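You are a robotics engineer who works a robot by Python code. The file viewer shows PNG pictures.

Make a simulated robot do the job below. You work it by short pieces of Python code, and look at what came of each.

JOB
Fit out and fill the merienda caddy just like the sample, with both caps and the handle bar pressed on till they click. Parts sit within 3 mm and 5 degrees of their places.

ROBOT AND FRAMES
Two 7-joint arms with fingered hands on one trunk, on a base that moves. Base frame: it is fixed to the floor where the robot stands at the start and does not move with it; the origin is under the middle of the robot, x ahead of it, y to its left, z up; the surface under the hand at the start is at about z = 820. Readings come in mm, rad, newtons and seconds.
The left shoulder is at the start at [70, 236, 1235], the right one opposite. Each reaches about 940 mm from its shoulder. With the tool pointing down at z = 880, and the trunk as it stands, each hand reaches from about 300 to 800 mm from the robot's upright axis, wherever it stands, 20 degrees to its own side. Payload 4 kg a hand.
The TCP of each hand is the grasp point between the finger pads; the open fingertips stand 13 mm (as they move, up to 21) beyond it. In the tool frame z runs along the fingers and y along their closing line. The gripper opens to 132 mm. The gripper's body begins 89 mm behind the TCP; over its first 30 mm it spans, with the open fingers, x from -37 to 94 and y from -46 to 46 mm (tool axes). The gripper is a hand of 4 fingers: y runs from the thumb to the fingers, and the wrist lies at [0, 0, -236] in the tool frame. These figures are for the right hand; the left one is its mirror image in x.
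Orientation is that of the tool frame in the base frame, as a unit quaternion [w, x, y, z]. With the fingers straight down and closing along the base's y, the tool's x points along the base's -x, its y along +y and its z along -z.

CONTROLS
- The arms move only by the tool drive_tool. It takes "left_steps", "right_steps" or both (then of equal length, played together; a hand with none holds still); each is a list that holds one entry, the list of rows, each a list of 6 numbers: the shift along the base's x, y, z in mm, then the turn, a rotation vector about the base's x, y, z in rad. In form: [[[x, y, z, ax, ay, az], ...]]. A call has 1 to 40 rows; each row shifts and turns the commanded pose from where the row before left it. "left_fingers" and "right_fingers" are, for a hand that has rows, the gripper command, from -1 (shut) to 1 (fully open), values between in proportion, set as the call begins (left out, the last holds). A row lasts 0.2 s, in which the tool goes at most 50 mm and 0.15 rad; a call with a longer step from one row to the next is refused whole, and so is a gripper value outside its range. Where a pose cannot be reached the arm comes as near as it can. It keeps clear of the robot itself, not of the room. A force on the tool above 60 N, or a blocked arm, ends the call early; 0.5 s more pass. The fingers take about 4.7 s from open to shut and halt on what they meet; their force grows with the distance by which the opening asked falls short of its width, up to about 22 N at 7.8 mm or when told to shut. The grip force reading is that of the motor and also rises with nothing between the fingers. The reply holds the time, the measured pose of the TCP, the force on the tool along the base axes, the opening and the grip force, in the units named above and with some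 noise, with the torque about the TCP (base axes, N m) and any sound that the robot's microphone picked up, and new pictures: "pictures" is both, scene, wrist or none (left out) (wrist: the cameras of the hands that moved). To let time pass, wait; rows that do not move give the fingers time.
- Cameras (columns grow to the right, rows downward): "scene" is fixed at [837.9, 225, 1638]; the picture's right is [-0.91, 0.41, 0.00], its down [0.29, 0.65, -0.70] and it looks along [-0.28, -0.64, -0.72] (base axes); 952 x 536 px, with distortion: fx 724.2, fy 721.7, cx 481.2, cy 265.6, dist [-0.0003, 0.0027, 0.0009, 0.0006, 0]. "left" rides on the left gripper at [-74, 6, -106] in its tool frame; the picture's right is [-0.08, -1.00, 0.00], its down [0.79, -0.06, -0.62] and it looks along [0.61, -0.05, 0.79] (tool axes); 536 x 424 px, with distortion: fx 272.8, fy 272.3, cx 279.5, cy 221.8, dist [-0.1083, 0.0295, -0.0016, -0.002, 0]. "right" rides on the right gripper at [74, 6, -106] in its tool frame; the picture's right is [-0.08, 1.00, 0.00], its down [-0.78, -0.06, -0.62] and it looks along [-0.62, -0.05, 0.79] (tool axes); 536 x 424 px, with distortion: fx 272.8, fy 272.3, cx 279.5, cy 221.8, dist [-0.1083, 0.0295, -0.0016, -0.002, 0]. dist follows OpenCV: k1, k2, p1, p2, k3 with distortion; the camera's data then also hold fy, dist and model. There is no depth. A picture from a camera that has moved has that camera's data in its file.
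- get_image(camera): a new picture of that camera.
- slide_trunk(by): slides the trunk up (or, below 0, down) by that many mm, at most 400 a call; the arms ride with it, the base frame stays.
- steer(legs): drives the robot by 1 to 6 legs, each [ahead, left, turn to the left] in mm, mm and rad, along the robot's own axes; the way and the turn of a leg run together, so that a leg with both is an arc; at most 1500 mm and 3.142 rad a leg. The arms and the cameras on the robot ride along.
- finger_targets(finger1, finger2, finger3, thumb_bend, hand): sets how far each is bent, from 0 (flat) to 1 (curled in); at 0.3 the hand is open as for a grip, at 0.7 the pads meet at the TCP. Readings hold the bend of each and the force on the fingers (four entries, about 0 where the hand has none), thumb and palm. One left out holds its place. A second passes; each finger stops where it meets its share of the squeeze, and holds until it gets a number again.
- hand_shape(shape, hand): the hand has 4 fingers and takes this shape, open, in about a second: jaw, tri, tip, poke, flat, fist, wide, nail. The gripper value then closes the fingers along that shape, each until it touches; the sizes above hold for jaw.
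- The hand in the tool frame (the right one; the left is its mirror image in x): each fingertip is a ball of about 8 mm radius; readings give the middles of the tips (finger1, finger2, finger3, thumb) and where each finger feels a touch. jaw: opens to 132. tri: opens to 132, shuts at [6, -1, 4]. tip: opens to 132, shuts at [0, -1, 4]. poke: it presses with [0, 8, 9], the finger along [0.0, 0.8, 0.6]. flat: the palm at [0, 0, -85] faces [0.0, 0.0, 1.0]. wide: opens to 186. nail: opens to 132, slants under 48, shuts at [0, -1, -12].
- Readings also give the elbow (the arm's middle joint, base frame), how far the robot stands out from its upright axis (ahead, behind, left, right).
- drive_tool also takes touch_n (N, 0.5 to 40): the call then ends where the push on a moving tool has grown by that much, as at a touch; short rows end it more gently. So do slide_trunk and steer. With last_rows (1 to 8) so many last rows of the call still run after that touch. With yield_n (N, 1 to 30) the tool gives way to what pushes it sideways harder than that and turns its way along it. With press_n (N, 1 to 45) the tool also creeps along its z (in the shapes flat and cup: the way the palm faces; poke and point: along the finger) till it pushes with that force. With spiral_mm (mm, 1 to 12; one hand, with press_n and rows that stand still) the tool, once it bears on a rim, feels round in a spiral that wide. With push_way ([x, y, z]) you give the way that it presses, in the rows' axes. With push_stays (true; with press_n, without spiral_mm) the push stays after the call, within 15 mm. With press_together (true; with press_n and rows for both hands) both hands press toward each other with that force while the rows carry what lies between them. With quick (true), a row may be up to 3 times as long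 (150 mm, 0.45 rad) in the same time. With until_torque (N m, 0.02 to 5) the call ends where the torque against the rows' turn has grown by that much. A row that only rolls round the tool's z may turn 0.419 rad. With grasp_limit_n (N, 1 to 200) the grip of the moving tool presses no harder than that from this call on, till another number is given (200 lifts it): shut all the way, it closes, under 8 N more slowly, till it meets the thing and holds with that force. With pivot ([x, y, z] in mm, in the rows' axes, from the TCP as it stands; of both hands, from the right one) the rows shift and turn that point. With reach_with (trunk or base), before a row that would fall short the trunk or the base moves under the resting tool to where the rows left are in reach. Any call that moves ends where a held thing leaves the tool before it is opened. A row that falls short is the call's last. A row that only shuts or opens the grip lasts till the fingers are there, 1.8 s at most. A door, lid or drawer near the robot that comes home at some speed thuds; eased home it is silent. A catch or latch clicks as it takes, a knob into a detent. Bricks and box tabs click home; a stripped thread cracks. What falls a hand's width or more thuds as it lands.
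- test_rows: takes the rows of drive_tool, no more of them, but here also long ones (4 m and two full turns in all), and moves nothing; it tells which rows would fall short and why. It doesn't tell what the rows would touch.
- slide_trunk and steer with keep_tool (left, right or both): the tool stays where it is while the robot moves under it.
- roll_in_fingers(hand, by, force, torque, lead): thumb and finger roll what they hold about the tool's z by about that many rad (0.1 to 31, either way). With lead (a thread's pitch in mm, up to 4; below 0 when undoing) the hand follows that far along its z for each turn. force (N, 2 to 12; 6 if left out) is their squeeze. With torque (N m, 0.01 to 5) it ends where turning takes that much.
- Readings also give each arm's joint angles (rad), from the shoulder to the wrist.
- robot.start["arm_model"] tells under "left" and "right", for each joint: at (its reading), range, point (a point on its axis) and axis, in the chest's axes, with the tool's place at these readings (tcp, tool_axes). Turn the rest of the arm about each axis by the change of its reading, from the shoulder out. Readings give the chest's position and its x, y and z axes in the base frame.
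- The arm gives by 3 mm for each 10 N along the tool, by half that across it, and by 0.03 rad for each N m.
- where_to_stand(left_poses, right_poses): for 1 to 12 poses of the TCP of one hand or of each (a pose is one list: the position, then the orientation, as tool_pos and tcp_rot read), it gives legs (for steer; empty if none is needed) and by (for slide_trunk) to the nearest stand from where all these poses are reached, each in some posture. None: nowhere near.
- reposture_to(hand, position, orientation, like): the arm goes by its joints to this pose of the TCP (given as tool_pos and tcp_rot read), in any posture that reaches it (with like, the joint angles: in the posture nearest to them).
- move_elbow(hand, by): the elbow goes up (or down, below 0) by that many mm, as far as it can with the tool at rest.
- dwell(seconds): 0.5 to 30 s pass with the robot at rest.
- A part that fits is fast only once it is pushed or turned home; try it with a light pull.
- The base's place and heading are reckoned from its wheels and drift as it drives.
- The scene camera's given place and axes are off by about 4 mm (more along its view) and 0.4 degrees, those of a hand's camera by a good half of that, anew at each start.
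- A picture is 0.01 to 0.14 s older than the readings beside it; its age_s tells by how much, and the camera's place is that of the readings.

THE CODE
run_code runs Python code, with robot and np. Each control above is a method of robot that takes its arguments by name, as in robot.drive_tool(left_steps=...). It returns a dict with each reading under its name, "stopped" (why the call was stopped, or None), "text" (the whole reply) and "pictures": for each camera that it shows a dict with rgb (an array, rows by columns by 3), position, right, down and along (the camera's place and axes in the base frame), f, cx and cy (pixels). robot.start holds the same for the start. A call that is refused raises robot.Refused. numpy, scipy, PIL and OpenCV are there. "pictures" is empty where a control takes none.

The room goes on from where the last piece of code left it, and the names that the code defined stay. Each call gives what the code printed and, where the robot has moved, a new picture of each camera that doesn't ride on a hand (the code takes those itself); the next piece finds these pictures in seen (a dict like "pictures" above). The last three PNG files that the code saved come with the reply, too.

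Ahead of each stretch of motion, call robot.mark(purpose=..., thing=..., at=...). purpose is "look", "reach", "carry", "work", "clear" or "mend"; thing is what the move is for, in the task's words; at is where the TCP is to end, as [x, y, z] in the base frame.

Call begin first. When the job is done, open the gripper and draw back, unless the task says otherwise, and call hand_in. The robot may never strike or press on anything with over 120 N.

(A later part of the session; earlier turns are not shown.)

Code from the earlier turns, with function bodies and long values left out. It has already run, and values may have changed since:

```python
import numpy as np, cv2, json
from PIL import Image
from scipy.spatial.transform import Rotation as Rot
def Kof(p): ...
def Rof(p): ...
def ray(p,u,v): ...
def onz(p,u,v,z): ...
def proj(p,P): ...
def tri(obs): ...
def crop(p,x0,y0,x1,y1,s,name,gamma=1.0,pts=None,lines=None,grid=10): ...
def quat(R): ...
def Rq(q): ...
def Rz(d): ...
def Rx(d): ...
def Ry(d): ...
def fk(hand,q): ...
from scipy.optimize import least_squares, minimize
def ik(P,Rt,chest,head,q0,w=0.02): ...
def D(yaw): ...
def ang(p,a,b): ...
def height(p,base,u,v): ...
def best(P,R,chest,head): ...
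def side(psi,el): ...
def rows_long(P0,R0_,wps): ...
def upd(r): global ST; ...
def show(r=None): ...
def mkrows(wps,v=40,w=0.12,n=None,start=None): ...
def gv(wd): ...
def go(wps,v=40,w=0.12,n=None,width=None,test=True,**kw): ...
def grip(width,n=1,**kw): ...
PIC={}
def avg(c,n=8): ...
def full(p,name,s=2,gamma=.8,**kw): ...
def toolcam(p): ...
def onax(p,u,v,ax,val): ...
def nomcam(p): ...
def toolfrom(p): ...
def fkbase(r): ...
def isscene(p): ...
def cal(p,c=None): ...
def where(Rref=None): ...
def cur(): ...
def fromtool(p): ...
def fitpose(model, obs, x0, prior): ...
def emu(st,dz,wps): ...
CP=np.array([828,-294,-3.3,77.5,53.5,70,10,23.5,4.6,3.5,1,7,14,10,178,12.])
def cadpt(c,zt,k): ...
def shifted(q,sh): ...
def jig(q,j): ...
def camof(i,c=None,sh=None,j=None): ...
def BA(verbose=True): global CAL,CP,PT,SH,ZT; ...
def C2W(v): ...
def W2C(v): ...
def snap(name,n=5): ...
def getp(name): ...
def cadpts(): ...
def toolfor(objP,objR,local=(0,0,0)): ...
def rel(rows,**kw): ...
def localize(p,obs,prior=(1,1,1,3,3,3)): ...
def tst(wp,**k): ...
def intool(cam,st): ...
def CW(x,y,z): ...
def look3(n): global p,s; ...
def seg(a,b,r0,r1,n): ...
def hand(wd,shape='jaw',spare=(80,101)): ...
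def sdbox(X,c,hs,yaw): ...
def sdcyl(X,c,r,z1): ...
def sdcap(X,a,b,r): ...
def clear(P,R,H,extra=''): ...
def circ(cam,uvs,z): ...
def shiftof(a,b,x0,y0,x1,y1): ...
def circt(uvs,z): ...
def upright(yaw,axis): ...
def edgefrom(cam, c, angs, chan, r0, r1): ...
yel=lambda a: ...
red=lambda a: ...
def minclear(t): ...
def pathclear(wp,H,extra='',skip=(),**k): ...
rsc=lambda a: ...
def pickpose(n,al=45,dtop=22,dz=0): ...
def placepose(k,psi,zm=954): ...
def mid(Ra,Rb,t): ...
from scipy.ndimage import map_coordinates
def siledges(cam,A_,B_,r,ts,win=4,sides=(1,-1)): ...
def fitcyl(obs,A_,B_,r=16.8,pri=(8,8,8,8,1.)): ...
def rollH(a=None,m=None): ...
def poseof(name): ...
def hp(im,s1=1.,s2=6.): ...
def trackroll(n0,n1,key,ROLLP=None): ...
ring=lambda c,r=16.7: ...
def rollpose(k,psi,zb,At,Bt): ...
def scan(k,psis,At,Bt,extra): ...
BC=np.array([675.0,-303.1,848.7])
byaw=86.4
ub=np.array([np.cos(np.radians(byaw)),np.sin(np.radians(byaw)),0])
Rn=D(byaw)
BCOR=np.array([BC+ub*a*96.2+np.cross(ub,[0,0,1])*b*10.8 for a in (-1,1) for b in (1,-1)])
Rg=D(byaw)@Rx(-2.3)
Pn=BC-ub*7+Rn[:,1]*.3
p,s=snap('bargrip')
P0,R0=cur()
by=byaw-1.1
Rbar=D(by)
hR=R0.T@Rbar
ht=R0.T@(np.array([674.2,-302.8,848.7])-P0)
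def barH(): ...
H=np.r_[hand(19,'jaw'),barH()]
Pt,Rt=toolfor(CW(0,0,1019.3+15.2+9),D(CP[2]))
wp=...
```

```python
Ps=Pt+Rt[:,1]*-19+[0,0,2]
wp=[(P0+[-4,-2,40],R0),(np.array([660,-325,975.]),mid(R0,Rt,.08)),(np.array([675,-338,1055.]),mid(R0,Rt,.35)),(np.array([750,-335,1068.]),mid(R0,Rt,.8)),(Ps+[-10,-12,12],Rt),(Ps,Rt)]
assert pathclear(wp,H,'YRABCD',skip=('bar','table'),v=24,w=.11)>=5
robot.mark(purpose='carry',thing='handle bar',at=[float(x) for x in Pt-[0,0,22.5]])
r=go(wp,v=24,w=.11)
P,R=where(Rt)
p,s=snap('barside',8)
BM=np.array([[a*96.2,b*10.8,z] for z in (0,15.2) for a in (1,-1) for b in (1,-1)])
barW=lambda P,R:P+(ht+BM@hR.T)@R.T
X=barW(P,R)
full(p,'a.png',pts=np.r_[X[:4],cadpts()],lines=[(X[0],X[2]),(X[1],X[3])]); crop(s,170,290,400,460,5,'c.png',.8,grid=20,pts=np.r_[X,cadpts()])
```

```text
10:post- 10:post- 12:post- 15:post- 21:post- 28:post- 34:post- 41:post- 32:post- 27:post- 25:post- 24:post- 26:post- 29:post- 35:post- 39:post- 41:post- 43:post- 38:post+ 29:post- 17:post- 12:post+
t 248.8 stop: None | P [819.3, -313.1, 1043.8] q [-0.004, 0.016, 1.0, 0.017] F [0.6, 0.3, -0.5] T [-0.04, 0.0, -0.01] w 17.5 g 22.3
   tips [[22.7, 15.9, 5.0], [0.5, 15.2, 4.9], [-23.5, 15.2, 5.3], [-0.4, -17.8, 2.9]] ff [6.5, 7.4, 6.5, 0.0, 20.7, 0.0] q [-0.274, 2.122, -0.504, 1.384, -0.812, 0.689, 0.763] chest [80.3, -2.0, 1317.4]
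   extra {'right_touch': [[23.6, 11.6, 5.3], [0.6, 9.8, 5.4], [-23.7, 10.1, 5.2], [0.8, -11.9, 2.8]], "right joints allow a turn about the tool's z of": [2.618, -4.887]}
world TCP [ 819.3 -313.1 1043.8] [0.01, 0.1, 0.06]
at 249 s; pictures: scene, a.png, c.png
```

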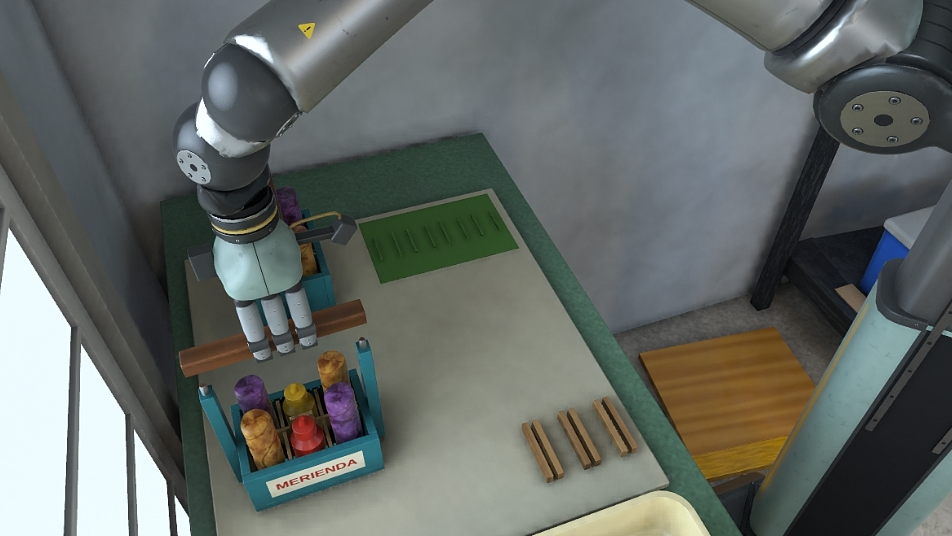

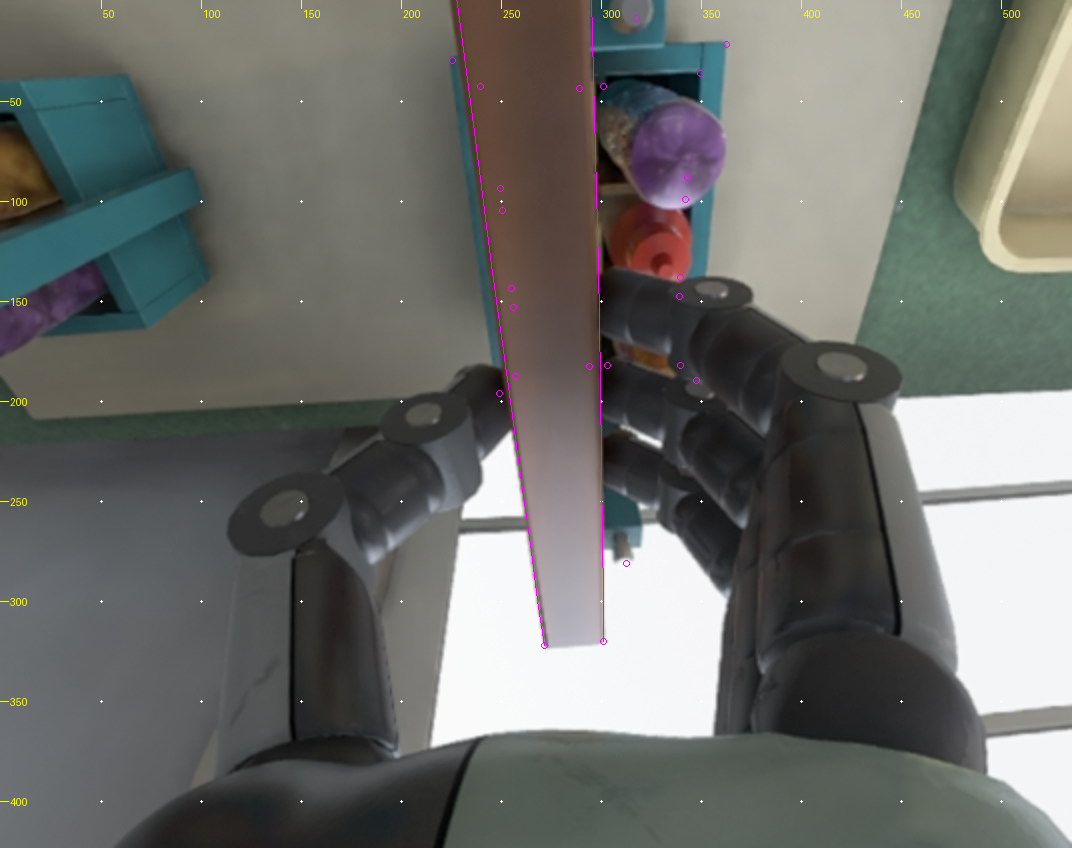

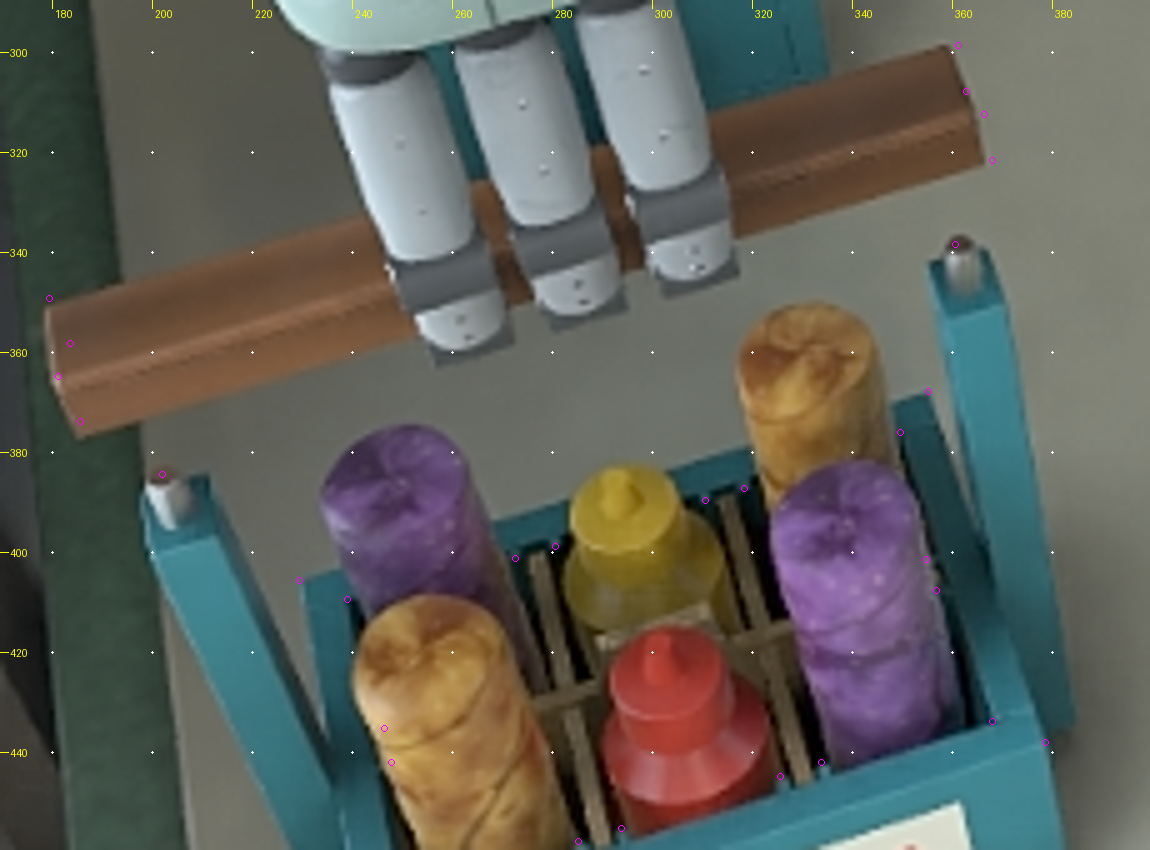

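```python
crop(p,280,0,370,45,12,'a.png',.7,grid=5); crop(p,262,250,332,330,12,'b.png',.9,grid=5)
crop(s,172,344,222,404,12,'c1.png',.8,grid=5); crop(s,335,294,385,354,12,'c2.png',.8,grid=5)
I=Image.new('RGB',(1200,720)); I.paste(Image.open('c1.png'),(0,0)); I.paste(Image.open('c2.png'),(600,0)); I.save('c.png')
Image.open('a.png').save('a2.png'); Image.open('b.png').save('b2.png'); I.save('c3.png')
```

```text
at 249 s; pictures: a2.png, b2.png, c3.png
```

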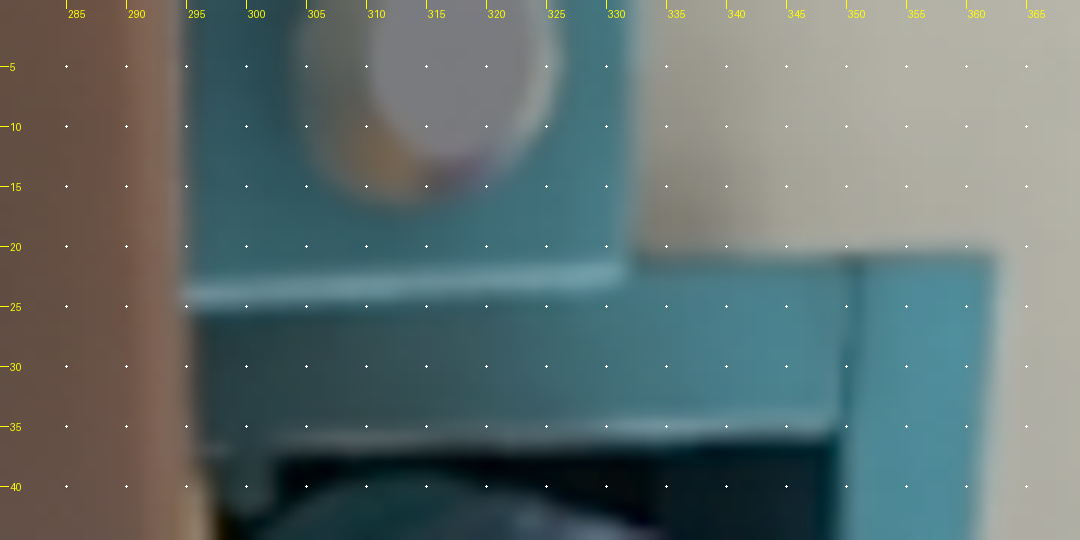

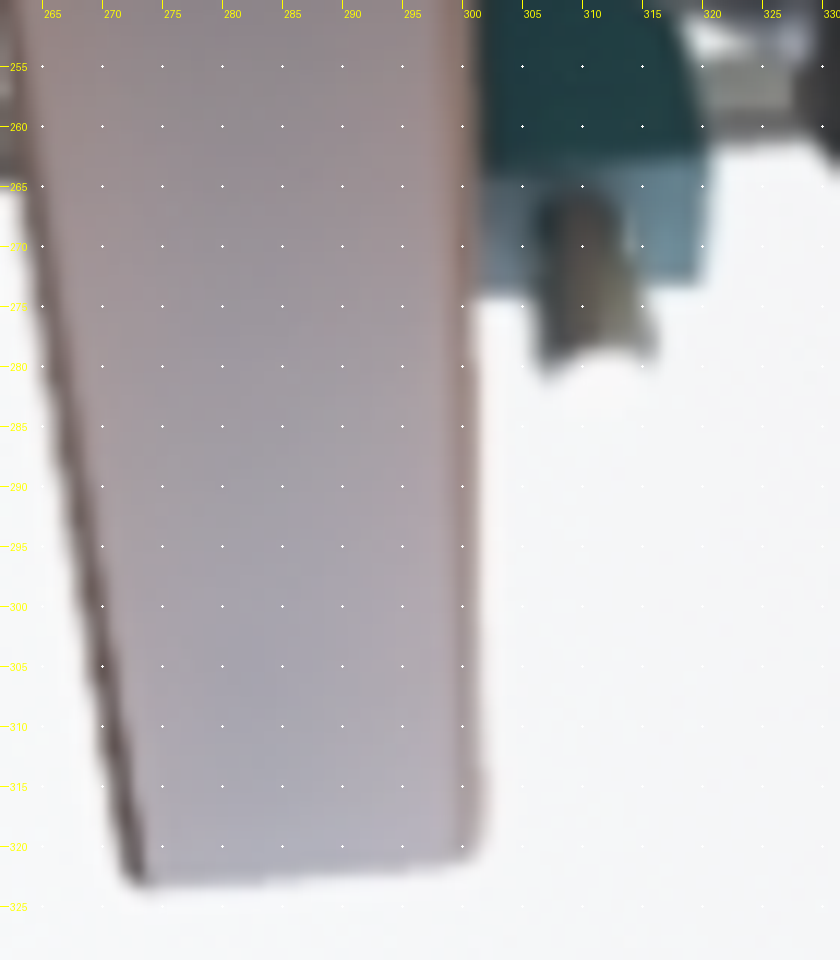

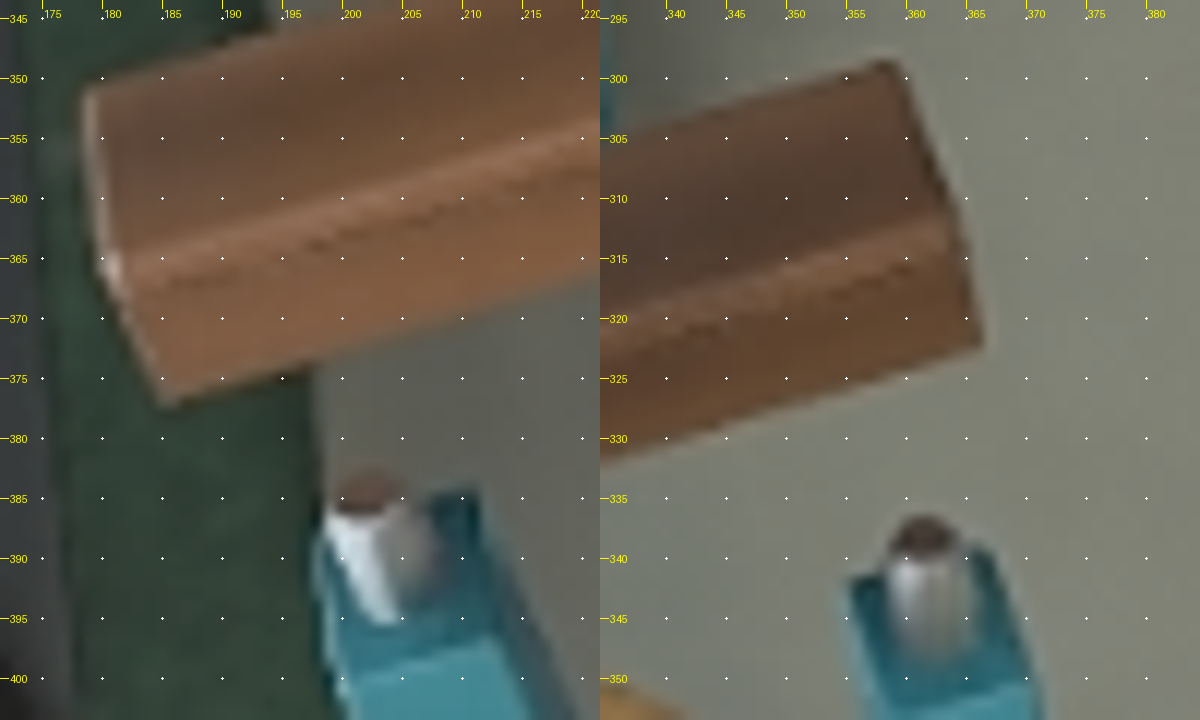

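```python
def baredges(p,X,rowsL,rowsR):
    I=cv2.GaussianBlur(p['rgb'].astype(np.float32),(0,0),.5); out=[]
    for sd,(a,b),rows_ in ((1,(X[0],X[2]),rowsR),(-1,(X[1],X[3]),rowsL)):
        L=proj(p,np.linspace(a,b,60))
        for v in rows_:
            u0=np.interp(v,L[:,1],L[:,0]); sl=(np.interp(v+1,L[:,1],L[:,0])-u0); k=np.arange(-3.5,3.5,.1); g=0
            for c in range(3):
                pr=np.mean([map_coordinates(I[...,c],[v+j+0*k,u0+k+j*sl],order=1) for j in (-2,-1,0,1,2)],0); g=g+np.gradient(cv2.GaussianBlur(pr[:,None],(0,0),4)[:,0])**2
            out.append((sd,u0+k[np.argmax(g)],v,round(k[np.argmax(g)],1)))
    return out
E=baredges(p,X,[5,12,20,240,255,275,290,305,315],[5,12,30,255,268,285,300,312]); print([(e[0],e[2],e[3]) for e in E])
hobs={('pg',-1):(317.2,4.1),('pg',1):(311.6,281.1)}
hcad={('pt',1,0,1):(320.8,262.6),('pt',1,1,1):(320.1,273.3),('pt',-1,0,1):(332.2,22.7),('to',-1,1):(362.7,20.7),('ti',-1,1):(349.3,35.7)}
sobs={('pg',1):(202,384.4),('pg',-1):(361.3,338.2)}
sbar={(-1,-1,0):(178,351),(-1,1,0):(179.8,366.8),(-1,1,1):(184.8,377.7),(1,-1,0):(359.6,298.2),(1,1,0):(364.7,312.3),(1,1,1):(366.6,322.6)}
hbar={(-1,-1,0):(271.6,323.7),(-1,1,0):(302,321.4)}
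P,R=cur()
def unpack(x):
    Rb_=R@Rot.from_rotvec(np.radians(x[3:6])).as_matrix()@hR; Pb_=P+R@(ht+x[:3])
    dims=np.array([96.2,10.8,15.2])+x[6:9]; pegs={-1:cadpt(CP,ZT,('pg',-1))+x[9:12],1:cadpt(CP,ZT,('pg',1))+x[12:15]}
    Rj=Rot.from_rotvec(np.radians(x[18:21])).as_matrix(); T=lambda Y:(np.array(Y)-P)@Rj.T+P+x[15:18]; Ti=lambda Y:(np.array(Y)-P-x[15:18])@Rj+P
    return Pb_,Rb_,dims,pegs,T,Ti
def f(x):
    Pb_,Rb_,dims,pegs,T,Ti=unpack(x); bp=lambda k:Pb_+Rb_@(np.array(k)*dims); res=[]
    for k,uv in hobs.items(): res+=list((proj(p,Ti(pegs[k[1]]))[0]-uv)/.5)
    for k,uv in hcad.items(): res+=list((proj(p,Ti(cadpt(CP,ZT,k)))[0]-uv)/1.5)
    for k,uv in sobs.items(): res+=list((proj(s,pegs[k[1]])[0]-uv)/.3)
    for k,uv in sbar.items(): res+=list((proj(s,T(bp(k)))[0]-uv)/.4)
    for k,uv in hbar.items(): res+=list((proj(p,bp(k))[0]-uv)/.5)
    for sd in (1,-1):
        L=proj(p,np.linspace(bp((1,sd,0)),bp((-1,sd,0)),40))
        res+=[(np.interp(e[2],L[:,1],L[:,0])-e[1])/.9 for e in E if e[0]==sd]
    return np.r_[res,x/[1,1,.7,1.5,1,1, .8,.4,1, 1,.7,.7, 1,.7,.7, 1.5,1.5,1.2,.4,.4,.4],(x[11]-x[14])/.2]
o=least_squares(f,np.zeros(21),loss='soft_l1'); print(o.x.round(2).tolist()); print(f(o.x)[:-22].round(1))
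Pb_,Rb_,dims,pegs,T,Ti=unpack(o.x)
sp=np.linalg.norm(pegs[1]-pegs[-1]); print('dims',dims,'spacing',sp)
for sg in (-1,1): print(sg,'peg',Ti(pegs[sg]).round(2).tolist(),'hole',(Pb_+Rb_@[-sg*sp/2,0,dims[2]]).round(2).tolist())
print('bar rot',np.degrees(Rot.from_matrix(Rb_@D(CP[2]).T).as_rotvec()).round(2).tolist())
crop(p,215,0,260,45,12,'a.png',.7,grid=5)
```

```text
[(1, 5, np.float64(-0.8)), (1, 12, np.float64(-1.0)), (1, 30, np.float64(-0.7)), (1, 255, np.float64(0.1)), (1, 268, np.float64(-1.5)), (1, 285, np.float64(0.4)), (1, 300, np.float64(0.2)), (1, 312, np.float64(0.3)), (-1, 5, np.float64(-2.8)), (-1, 12, np.float64(-2.8)), (-1, 20, np.float64(-2.8)), (-1, 240, np.float64(-0.8)), (-1, 255, np.float64(-0.7)), (-1, 275, np.float64(-0.6)), (-1, 290, np.float64(-0.5)), (-1, 305, np.float64(-0.4)), (-1, 315, np.float64(-0.2))]
[-0.64, -0.25, -0.68, -0.2, 0.21, -0.22, 0.11, 0.19, 2.06, -0.59, -0.04, -0.17, -0.07, 0.05, -0.18, 1.16, 0.51, -0.78, 0.05, 0.18, 0.28]
[ 0.1 -0.2 -0.1  0.5 -0.2 -0.5 -0.2  0.  -0.5  0.8  0.1  0.4  0.2  0.1  0.3  0.1 -0.6  0.1 -0.9 -0.2 -0.1  0.2  0.1 -1.7 -0.4  0.3  0.3 -0.   0.3  0.1  0.1 -0.9 -0.2
 -0.2 -0.2  0.  -0.2  0.1  1.9 -0.1  0.2  0.1 -0.   0.   0.1 -0.1 -0.   0.   0.1  0.1 -0. ]
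dims [96.3 11.  17.3] spacing 168.11246757613466
-1 peg [742.03, -287.33, 1019.67] hole [742.7, -309.71, 1028.74]
1 peg [909.87, -296.93, 1020.19] hole [910.62, -317.74, 1027.83]
bar rot [0.22, 0.3, 0.29]
at 249 s; pictures: a.png
```

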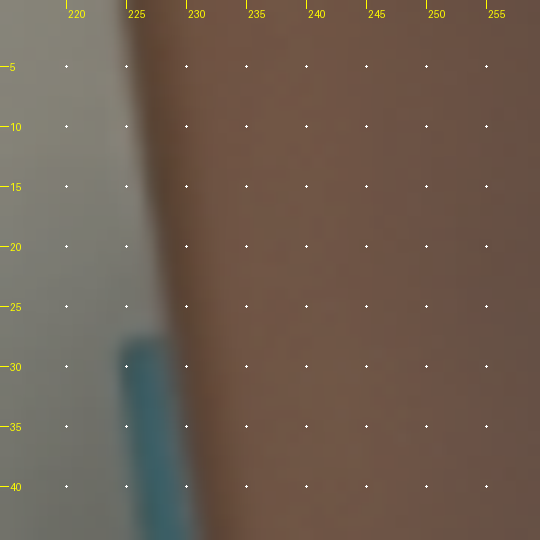

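```python
xfit=o.x.copy(); PEG={k:v.copy() for k,v in pegs.items()}; DIM=dims.copy()
ht0,hR0=ht.copy(),hR.copy()
ht=R.T@(Pb_-P); hR=R.T@Rb_
a,b=Ti(pegs[-1]),Ti(pegs[1]); ex=(a-b)/np.linalg.norm(a-b); ey=np.cross([0,0,-1.],ex); ey/=np.linalg.norm(ey); Rgoal=np.c_[ex,ey,np.cross(ex,ey)]
Pt,Rt=toolfor((a+b)/2+[0,0,DIM[2]+4.0],Rgoal); print(Pt,Pt-P)
r=go([(Pt-[0,1.0,0],Rt)],v=5)
P,R=where(Rt)
p,s=snap('barabove',8)
BM=np.array([[a_*DIM[0],b_*DIM[1],z] for z in (0,DIM[2]) for a_ in (1,-1) for b_ in (1,-1)])
X=barW(P,R)
def ends(s,pts=None,name='c.png',dv=0):
    crop(s,175,360+dv,225,420+dv,12,'c1.png',.8,grid=5,pts=pts); crop(s,338,308+dv,388,368+dv,12,'c2.png',.8,grid=5,pts=pts)
    I=Image.new('RGB',(1200,720)); I.paste(Image.open('c1.png'),(0,0)); I.paste(Image.open('c2.png'),(600,0)); import os; os.remove('c1.png'); os.remove('c2.png'); I.save(name)
full(p,'a.png',pts=np.r_[X[:4],cadpts()],lines=[(X[0],X[2]),(X[1],X[3])]); crop(p,190,5,350,65,7,'b.png',.7,grid=10); ends(s)
```

```text
[ 818.5 -291.4 1039.4] [-0.8 21.7 -4.4]
t 250.5 stop: None | P [819.6, -290.8, 1039.7] q [-0.002, 0.019, 1.0, 0.016] F [0.1, -0.5, -0.8] T [0.02, 0.01, 0.0] w 17.5 g 21.6
   tips [[22.7, 15.9, 5.0], [0.5, 15.2, 4.9], [-23.5, 15.2, 5.3], [-0.4, -17.8, 2.9]] ff [6.4, 7.5, 6.6, 0.1, 20.8, 0.1] q [-0.283, 2.122, -0.454, 1.431, -0.824, 0.646, 0.817] chest [80.5, -1.8, 1317.4]
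   extra {'right_touch': [[23.6, 10.6, 5.0], [0.2, 10.6, 5.4], [-22.5, 10.9, 4.9], [0.3, -12.4, 3.3]], "right joints allow a turn about the tool's z of": [2.443, -4.712]}
world TCP [ 819.6 -290.8 1039.7] [0.11, 0.26, 0.19]
at 251 s; pictures: scene, a.png, b.png, c.png
```

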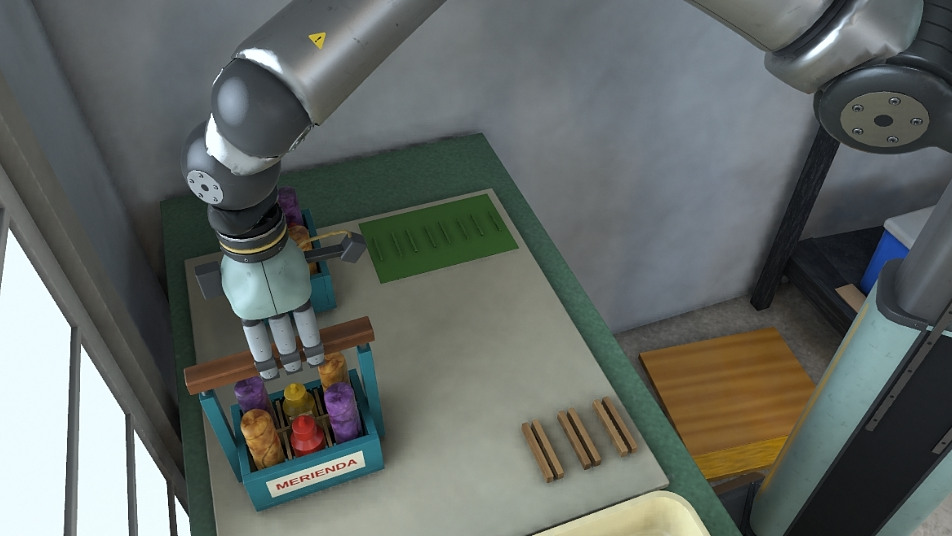

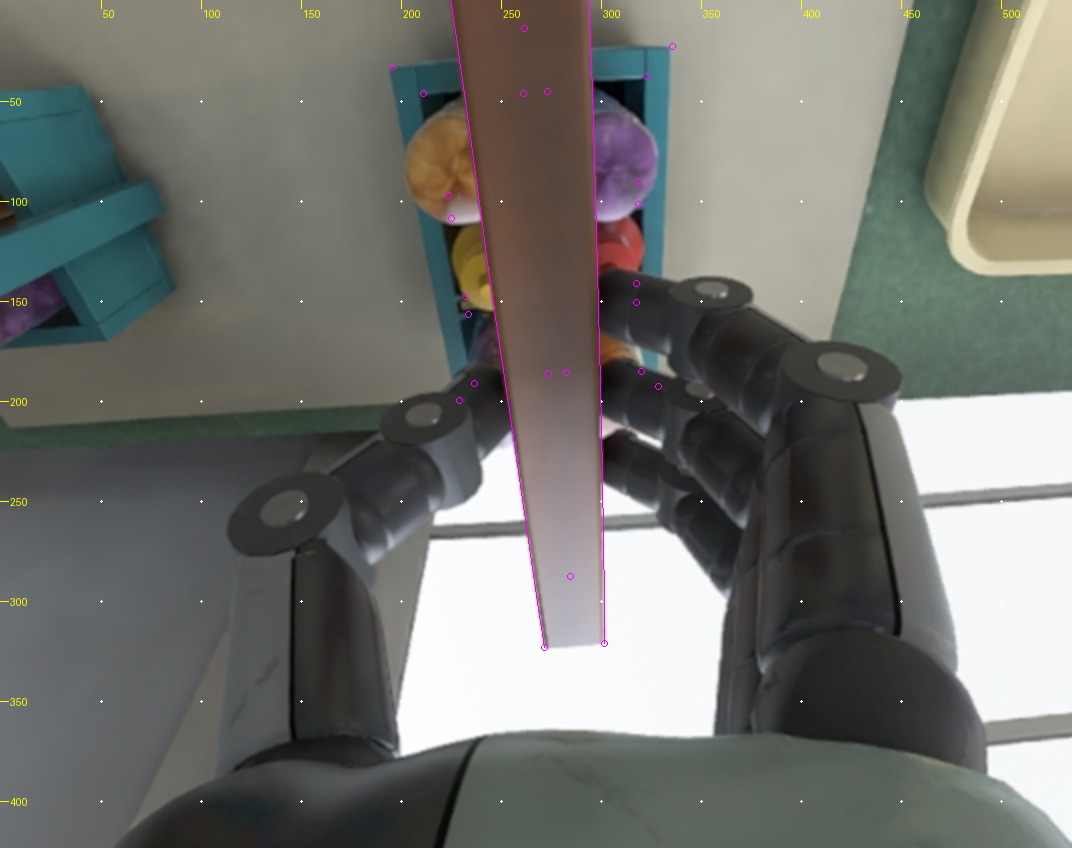

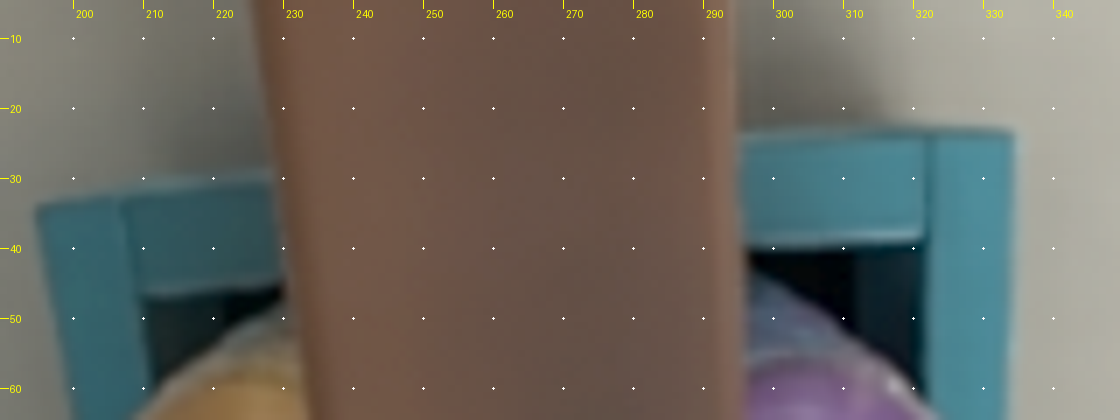

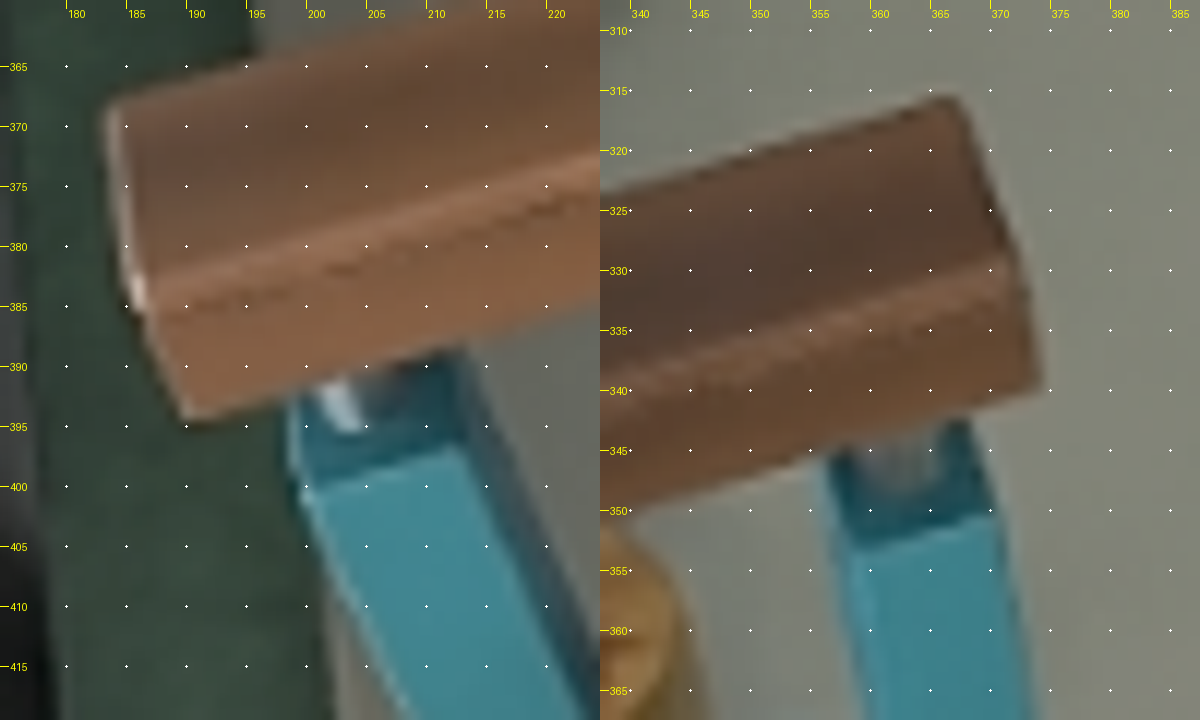

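```python
p0,s0=getp('barside'); Pq,Rq=poseof('barside')
def TT(j,P): 
    Rj=Rot.from_rotvec(np.radians(j[3:])).as_matrix(); return (lambda Y:(np.array(Y)-P)@Rj.T+P+j[:3]),(lambda Y:(np.array(Y)-P-j[:3])@Rj+P)
j0=xfit[15:21]; T0,Ti0=TT(j0,Pq)
# caddy points as seen at the side stop
W_={'to+':T0(onz(p0,362.7,20.7,902.9)),'ti+':T0(onz(p0,349.3,35.7,902.9)),'to-':T0(onz(p0,224.3,27.9,902.9))}
bp=lambda k,P,R:P+R@(ht+hR@(np.array(k)*DIM))
sres={k:np.array(uv)-proj(s0,T0(bp(k,Pq,Rq)))[0] for k,uv in sbar.items()}
def refit(hob,sob):
    P,R=cur()
    def f(j):
        T,Ti=TT(j,P); res=[]
        for k,uv in hob.items(): res+=list((proj(p,Ti(W_[k]))[0]-uv)/.4)
        for k,uv in sob.items(): res+=list((proj(s,T(bp(k,P,R)))[0]+sres[k]-uv)/.3)
        return np.r_[res,(j-j0)/[1,1,.7,.12,.12,.15]]
    o=least_squares(f,j0); print((o.x-j0).round(2).tolist(),f(o.x)[:-6].round(1)); T,Ti=TT(o.x,P)
    out=[]
    for sg in (-1,1):
        h=T(P+R@(ht+hR@[-sg*84.05,0,DIM[2]])); out.append(PEG[sg]-h); print(sg,'peg-hole',out[-1].round(2).tolist())
    return out
d=refit({'to+':(334.6,23.0),'ti+':(321.5,39.0),'to-':(194.5,34.0)},{(-1,-1,0):(182.8,368.1),(-1,1,0):(184.8,384.2),(-1,1,1):(189.7,394.9),(1,-1,0):(367.6,315.1),(1,1,0):(372.8,329.5),(1,1,1):(374.6,340.1)})
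```

```text
Traceback (most recent call last):
  File "code140", line 21, in <module>
    d=refit({'to+':(334.6,23.0),'ti+':(321.5,39.0),'to-':(194.5,34.0)},{(-1,-1,0):(182.8,368.1),(-1,1,0):(184.8,384.2),(-1,1,1):(189.7,394.9),(1,-1,0):(367.6,315.1),(1,1,0):(372.8,329.5),(1,1,1):(374.6,340.1)})
  File "code140", line 10, in refit
    P,R=cur()
        ~~~^^
  File "code19", line 2, in cur
    def cur(): return np.array(ST['right_tool_pos'],float),Rq(ST['right_tcp_rot'])
                                                           ~~^^^^^^^^^^^^^^^^^^^^^
TypeError: 'numpy.ndarray' object is not callable
at 251 s; pictures: none, as the robot has not moved
```

```python
def Rq(q): return Rot.from_quat([q[1],q[2],q[3],q[0]]).as_matrix()
d=refit({'to+':(334.6,23.0),'ti+':(321.5,39.0),'to-':(194.5,34.0)},{(-1,-1,0):(182.8,368.1),(-1,1,0):(184.8,384.2),(-1,1,1):(189.7,394.9),(1,-1,0):(367.6,315.1),(1,1,0):(372.8,329.5),(1,1,1):(374.6,340.1)})
```

```text
[-1.29, 0.26, 0.53, 0.01, 0.02, -0.21] [-0.1  0.4  0.3 -1.  -0.2 -0.6  1.2 -0.6  0.2  0.7  0.3  0.9 -0.1 -0.6 -0.3  0.5 -0.5 -0.9]
-1 peg-hole [0.09, -0.9, -5.21]
1 peg-hole [0.11, -0.83, -4.37]
at 251 s; pictures: none, as the robot has not moved
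```

```python
r=rel([[0,-.7,-1.5],[0,-.1,-2]]+[[0,0,-1.5]]*10,touch_n=4)
P,R=where(Rt)
p,s=snap('baron',8)
X=barW(P,R)
full(p,'a.png',pts=np.r_[X[:4]],lines=[(X[0],X[2]),(X[1],X[3])]); crop(p,190,5,350,65,7,'b.png',.7,grid=10); ends(s)
```

```text
t 253.7 stop: stopped in row 12 (right hand): the force on the tool changed by as much as was asked; the commanded pose now lies on the row's line, as far along as the tool got | P [820.7, -290.2, 1023.2] q [-0.001, 0.019, 1.0, 0.016] F [-1.1, 1.2, 2.2] T [-0.01, -0.03, 0.02] w 16.9 g 22.3
   tips [[22.7, 15.9, 5.0], [-0.3, 15.3, 5.1], [-23.4, 14.9, 5.4], [0.3, -19.5, 4.7]] ff [6.5, 7.4, 7.4, 0.0, 20.1, 0.0] q [-0.318, 2.096, -0.436, 1.417, -0.808, 0.623, 0.819] chest [79.3, -1.2, 1316.7]
   extra {'right_touch': [[23.2, 9.7, 4.9], [0.3, 10.7, 5.0], [-22.9, 8.8, 5.7], [-0.4, -11.0, 4.5]], "right joints allow a turn about the tool's z of": [2.443, -4.712], 'stopped in row 12 (right hand)': "the force on the tool changed by as much as was asked; the commanded pose now lies on the row's line, as far along as the tool got"}
world TCP [ 820.7 -290.2 1023.2] [0.11, 0.14, 0.19]
at 254 s; pictures: scene, a.png, b.png, c.png
```

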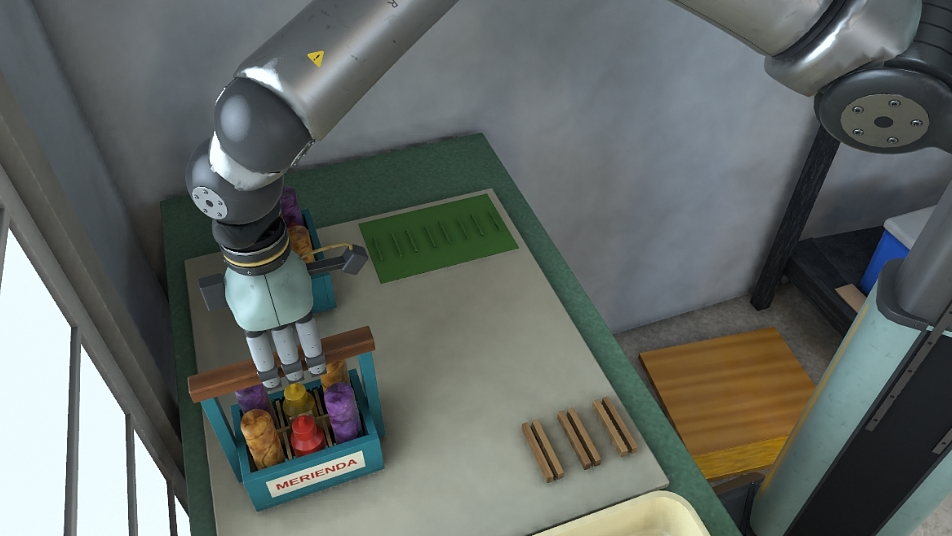

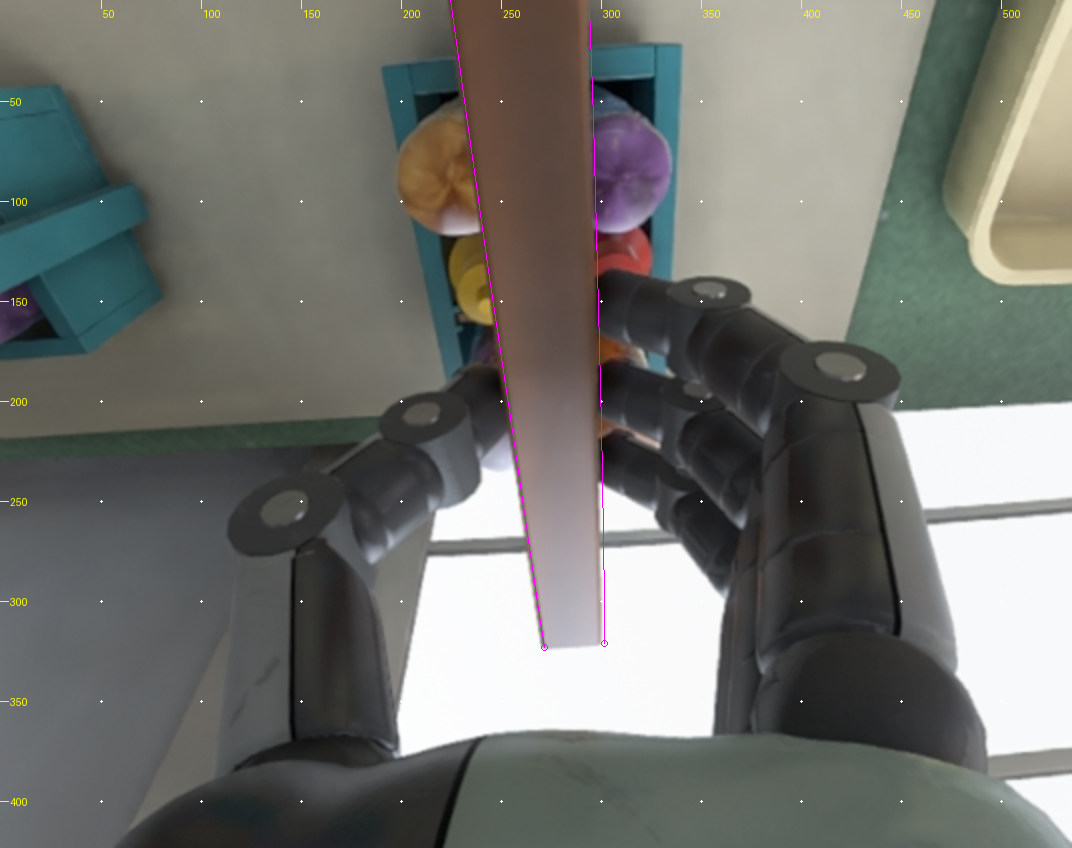

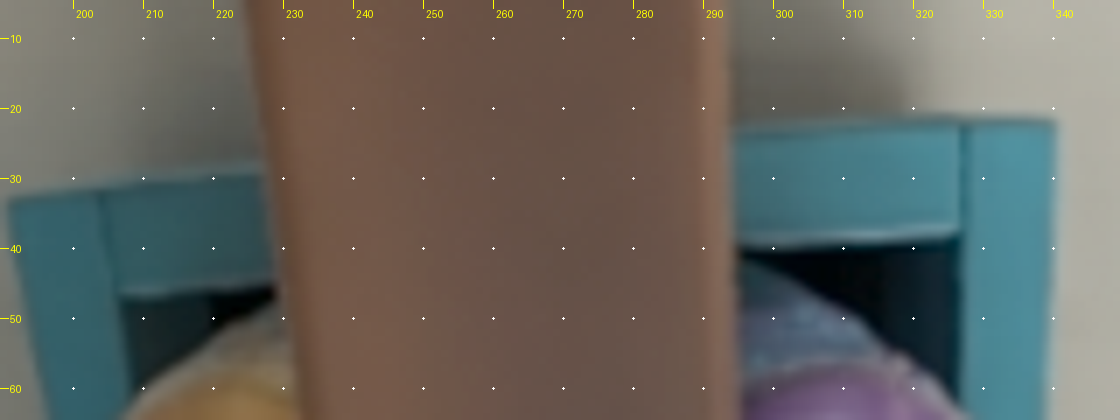

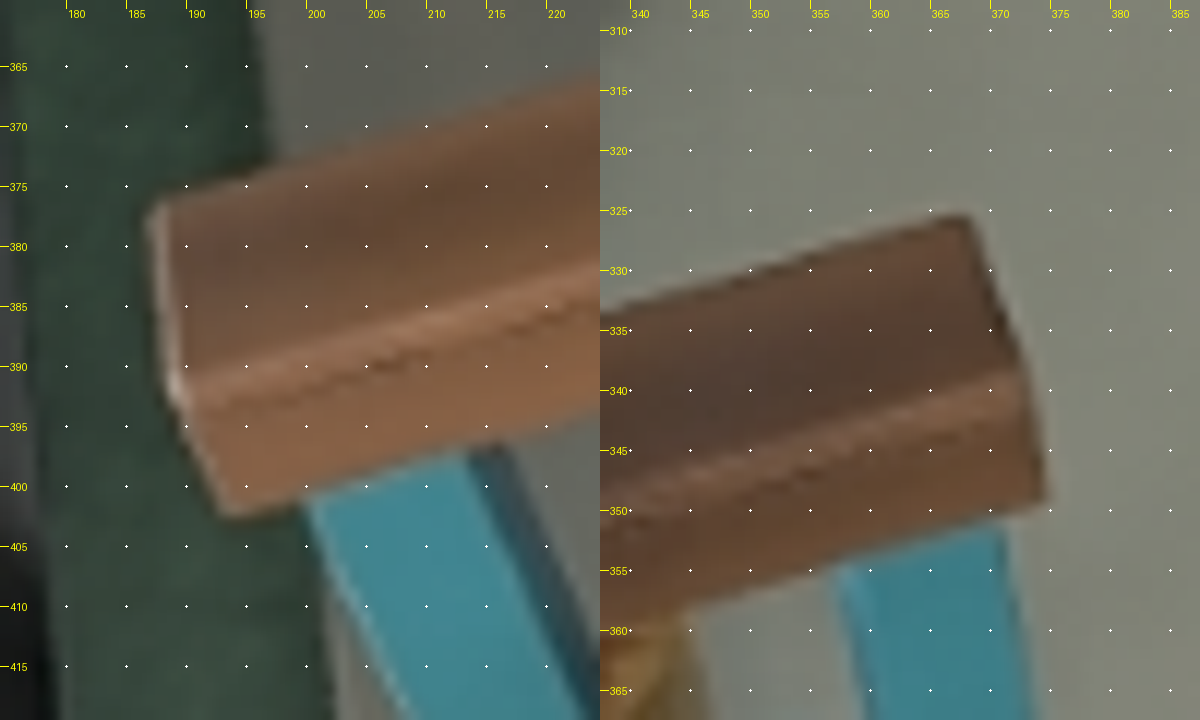

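```python
robot.mark(purpose='work',thing='handle bar',at=[float(x) for x in P-[0,0,2.5]])
r=upd(robot.drive_tool(right_steps=[[[0]*6]*7],press_n=20,push_way=[0,0,-1])); show(r); print(r['text'][:600])
P,R=where(Rt)
p,s=snap('barpress',8)
X=barW(P,R)
full(p,'a.png',pts=np.r_[X[:4]],lines=[(X[0],X[2]),(X[1],X[3])]); ends(s)
print(shiftof(PIC['baron'][1],s,184,368,215,394),shiftof(PIC['baron'][1],s,350,320,380,346))
```

```text
t 255.2 stop: None | P [819.7, -289.6, 1019.8] q [0.002, 0.02, 1.0, 0.016] F [-4.3, -1.4, 19.7] T [0.01, 0.0, 0.0] w 19.1 g 22.1
   tips [[22.8, 16.4, 4.2], [-0.3, 15.3, 5.1], [-23.4, 14.9, 5.4], [0.1, -18.1, 3.1]] ff [7.5, 9.1, 8.9, 0.0, 26.8, 0.0] q [-0.337, 2.087, -0.424, 1.408, -0.803, 0.618, 0.817] chest [76.0, -0.0, 1318.6]
   extra {'right_mean force': [-2.6, -0.53, 14.74], 'right_touch': [[23.0, 9.8, 3.3], [0.5, 9.6, 5.0], [-23.3, 10.5, 4.3], [0.1, -12.3, 2.4]], "right joints allow a turn about the tool's z of": [2.443, -4.712], 'heard': 'snap'}
clock: 255.2
left_tool_pos: [427.1, 331.9, 1171.0]
left_tcp_rot: [-0.002, -0.348, 0.937, 0.001]
left_wrist_force: [-0.1, -0.4, 0.4]
left_mean force: [-0.01, -0.01, 0.4]
left_torque: [-0.03, 0.0, 0.03]
left_gripper_width: 131.8
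left_grasp_force: 0.0
left_shape: jaw
left_bend: [0.3, 0.3, 0.3, 0.3]
left_finger forces: [0.0, 0.0, 0.0, 0.0, 0.0, 0.1]
left_fingertips: [[-23.3, 73.6, 4.8], [0.0, 73.9, 5.4], [23.8, 73.8, 4.9], [-0.2, -76.4, 4.2]]
left_joint angles: [2.117, 0.241, -1.759, 1.714, -1.445, 0.517, -1.686]
left_elbow: [163.9, 457.5, 1491.5]
right_tool_pos: [819.7, -289.6, 1019.8]
right_tcp_
world TCP [ 819.7 -289.6 1019.8] [0.1, -0.2, 0.07]
(0.981, [0.6899999976158142, 0.6399999856948853]) (0.994, [0.6000000238418579, 0.7799999713897705])
at 255 s; pictures: scene, a.png, c.png
```

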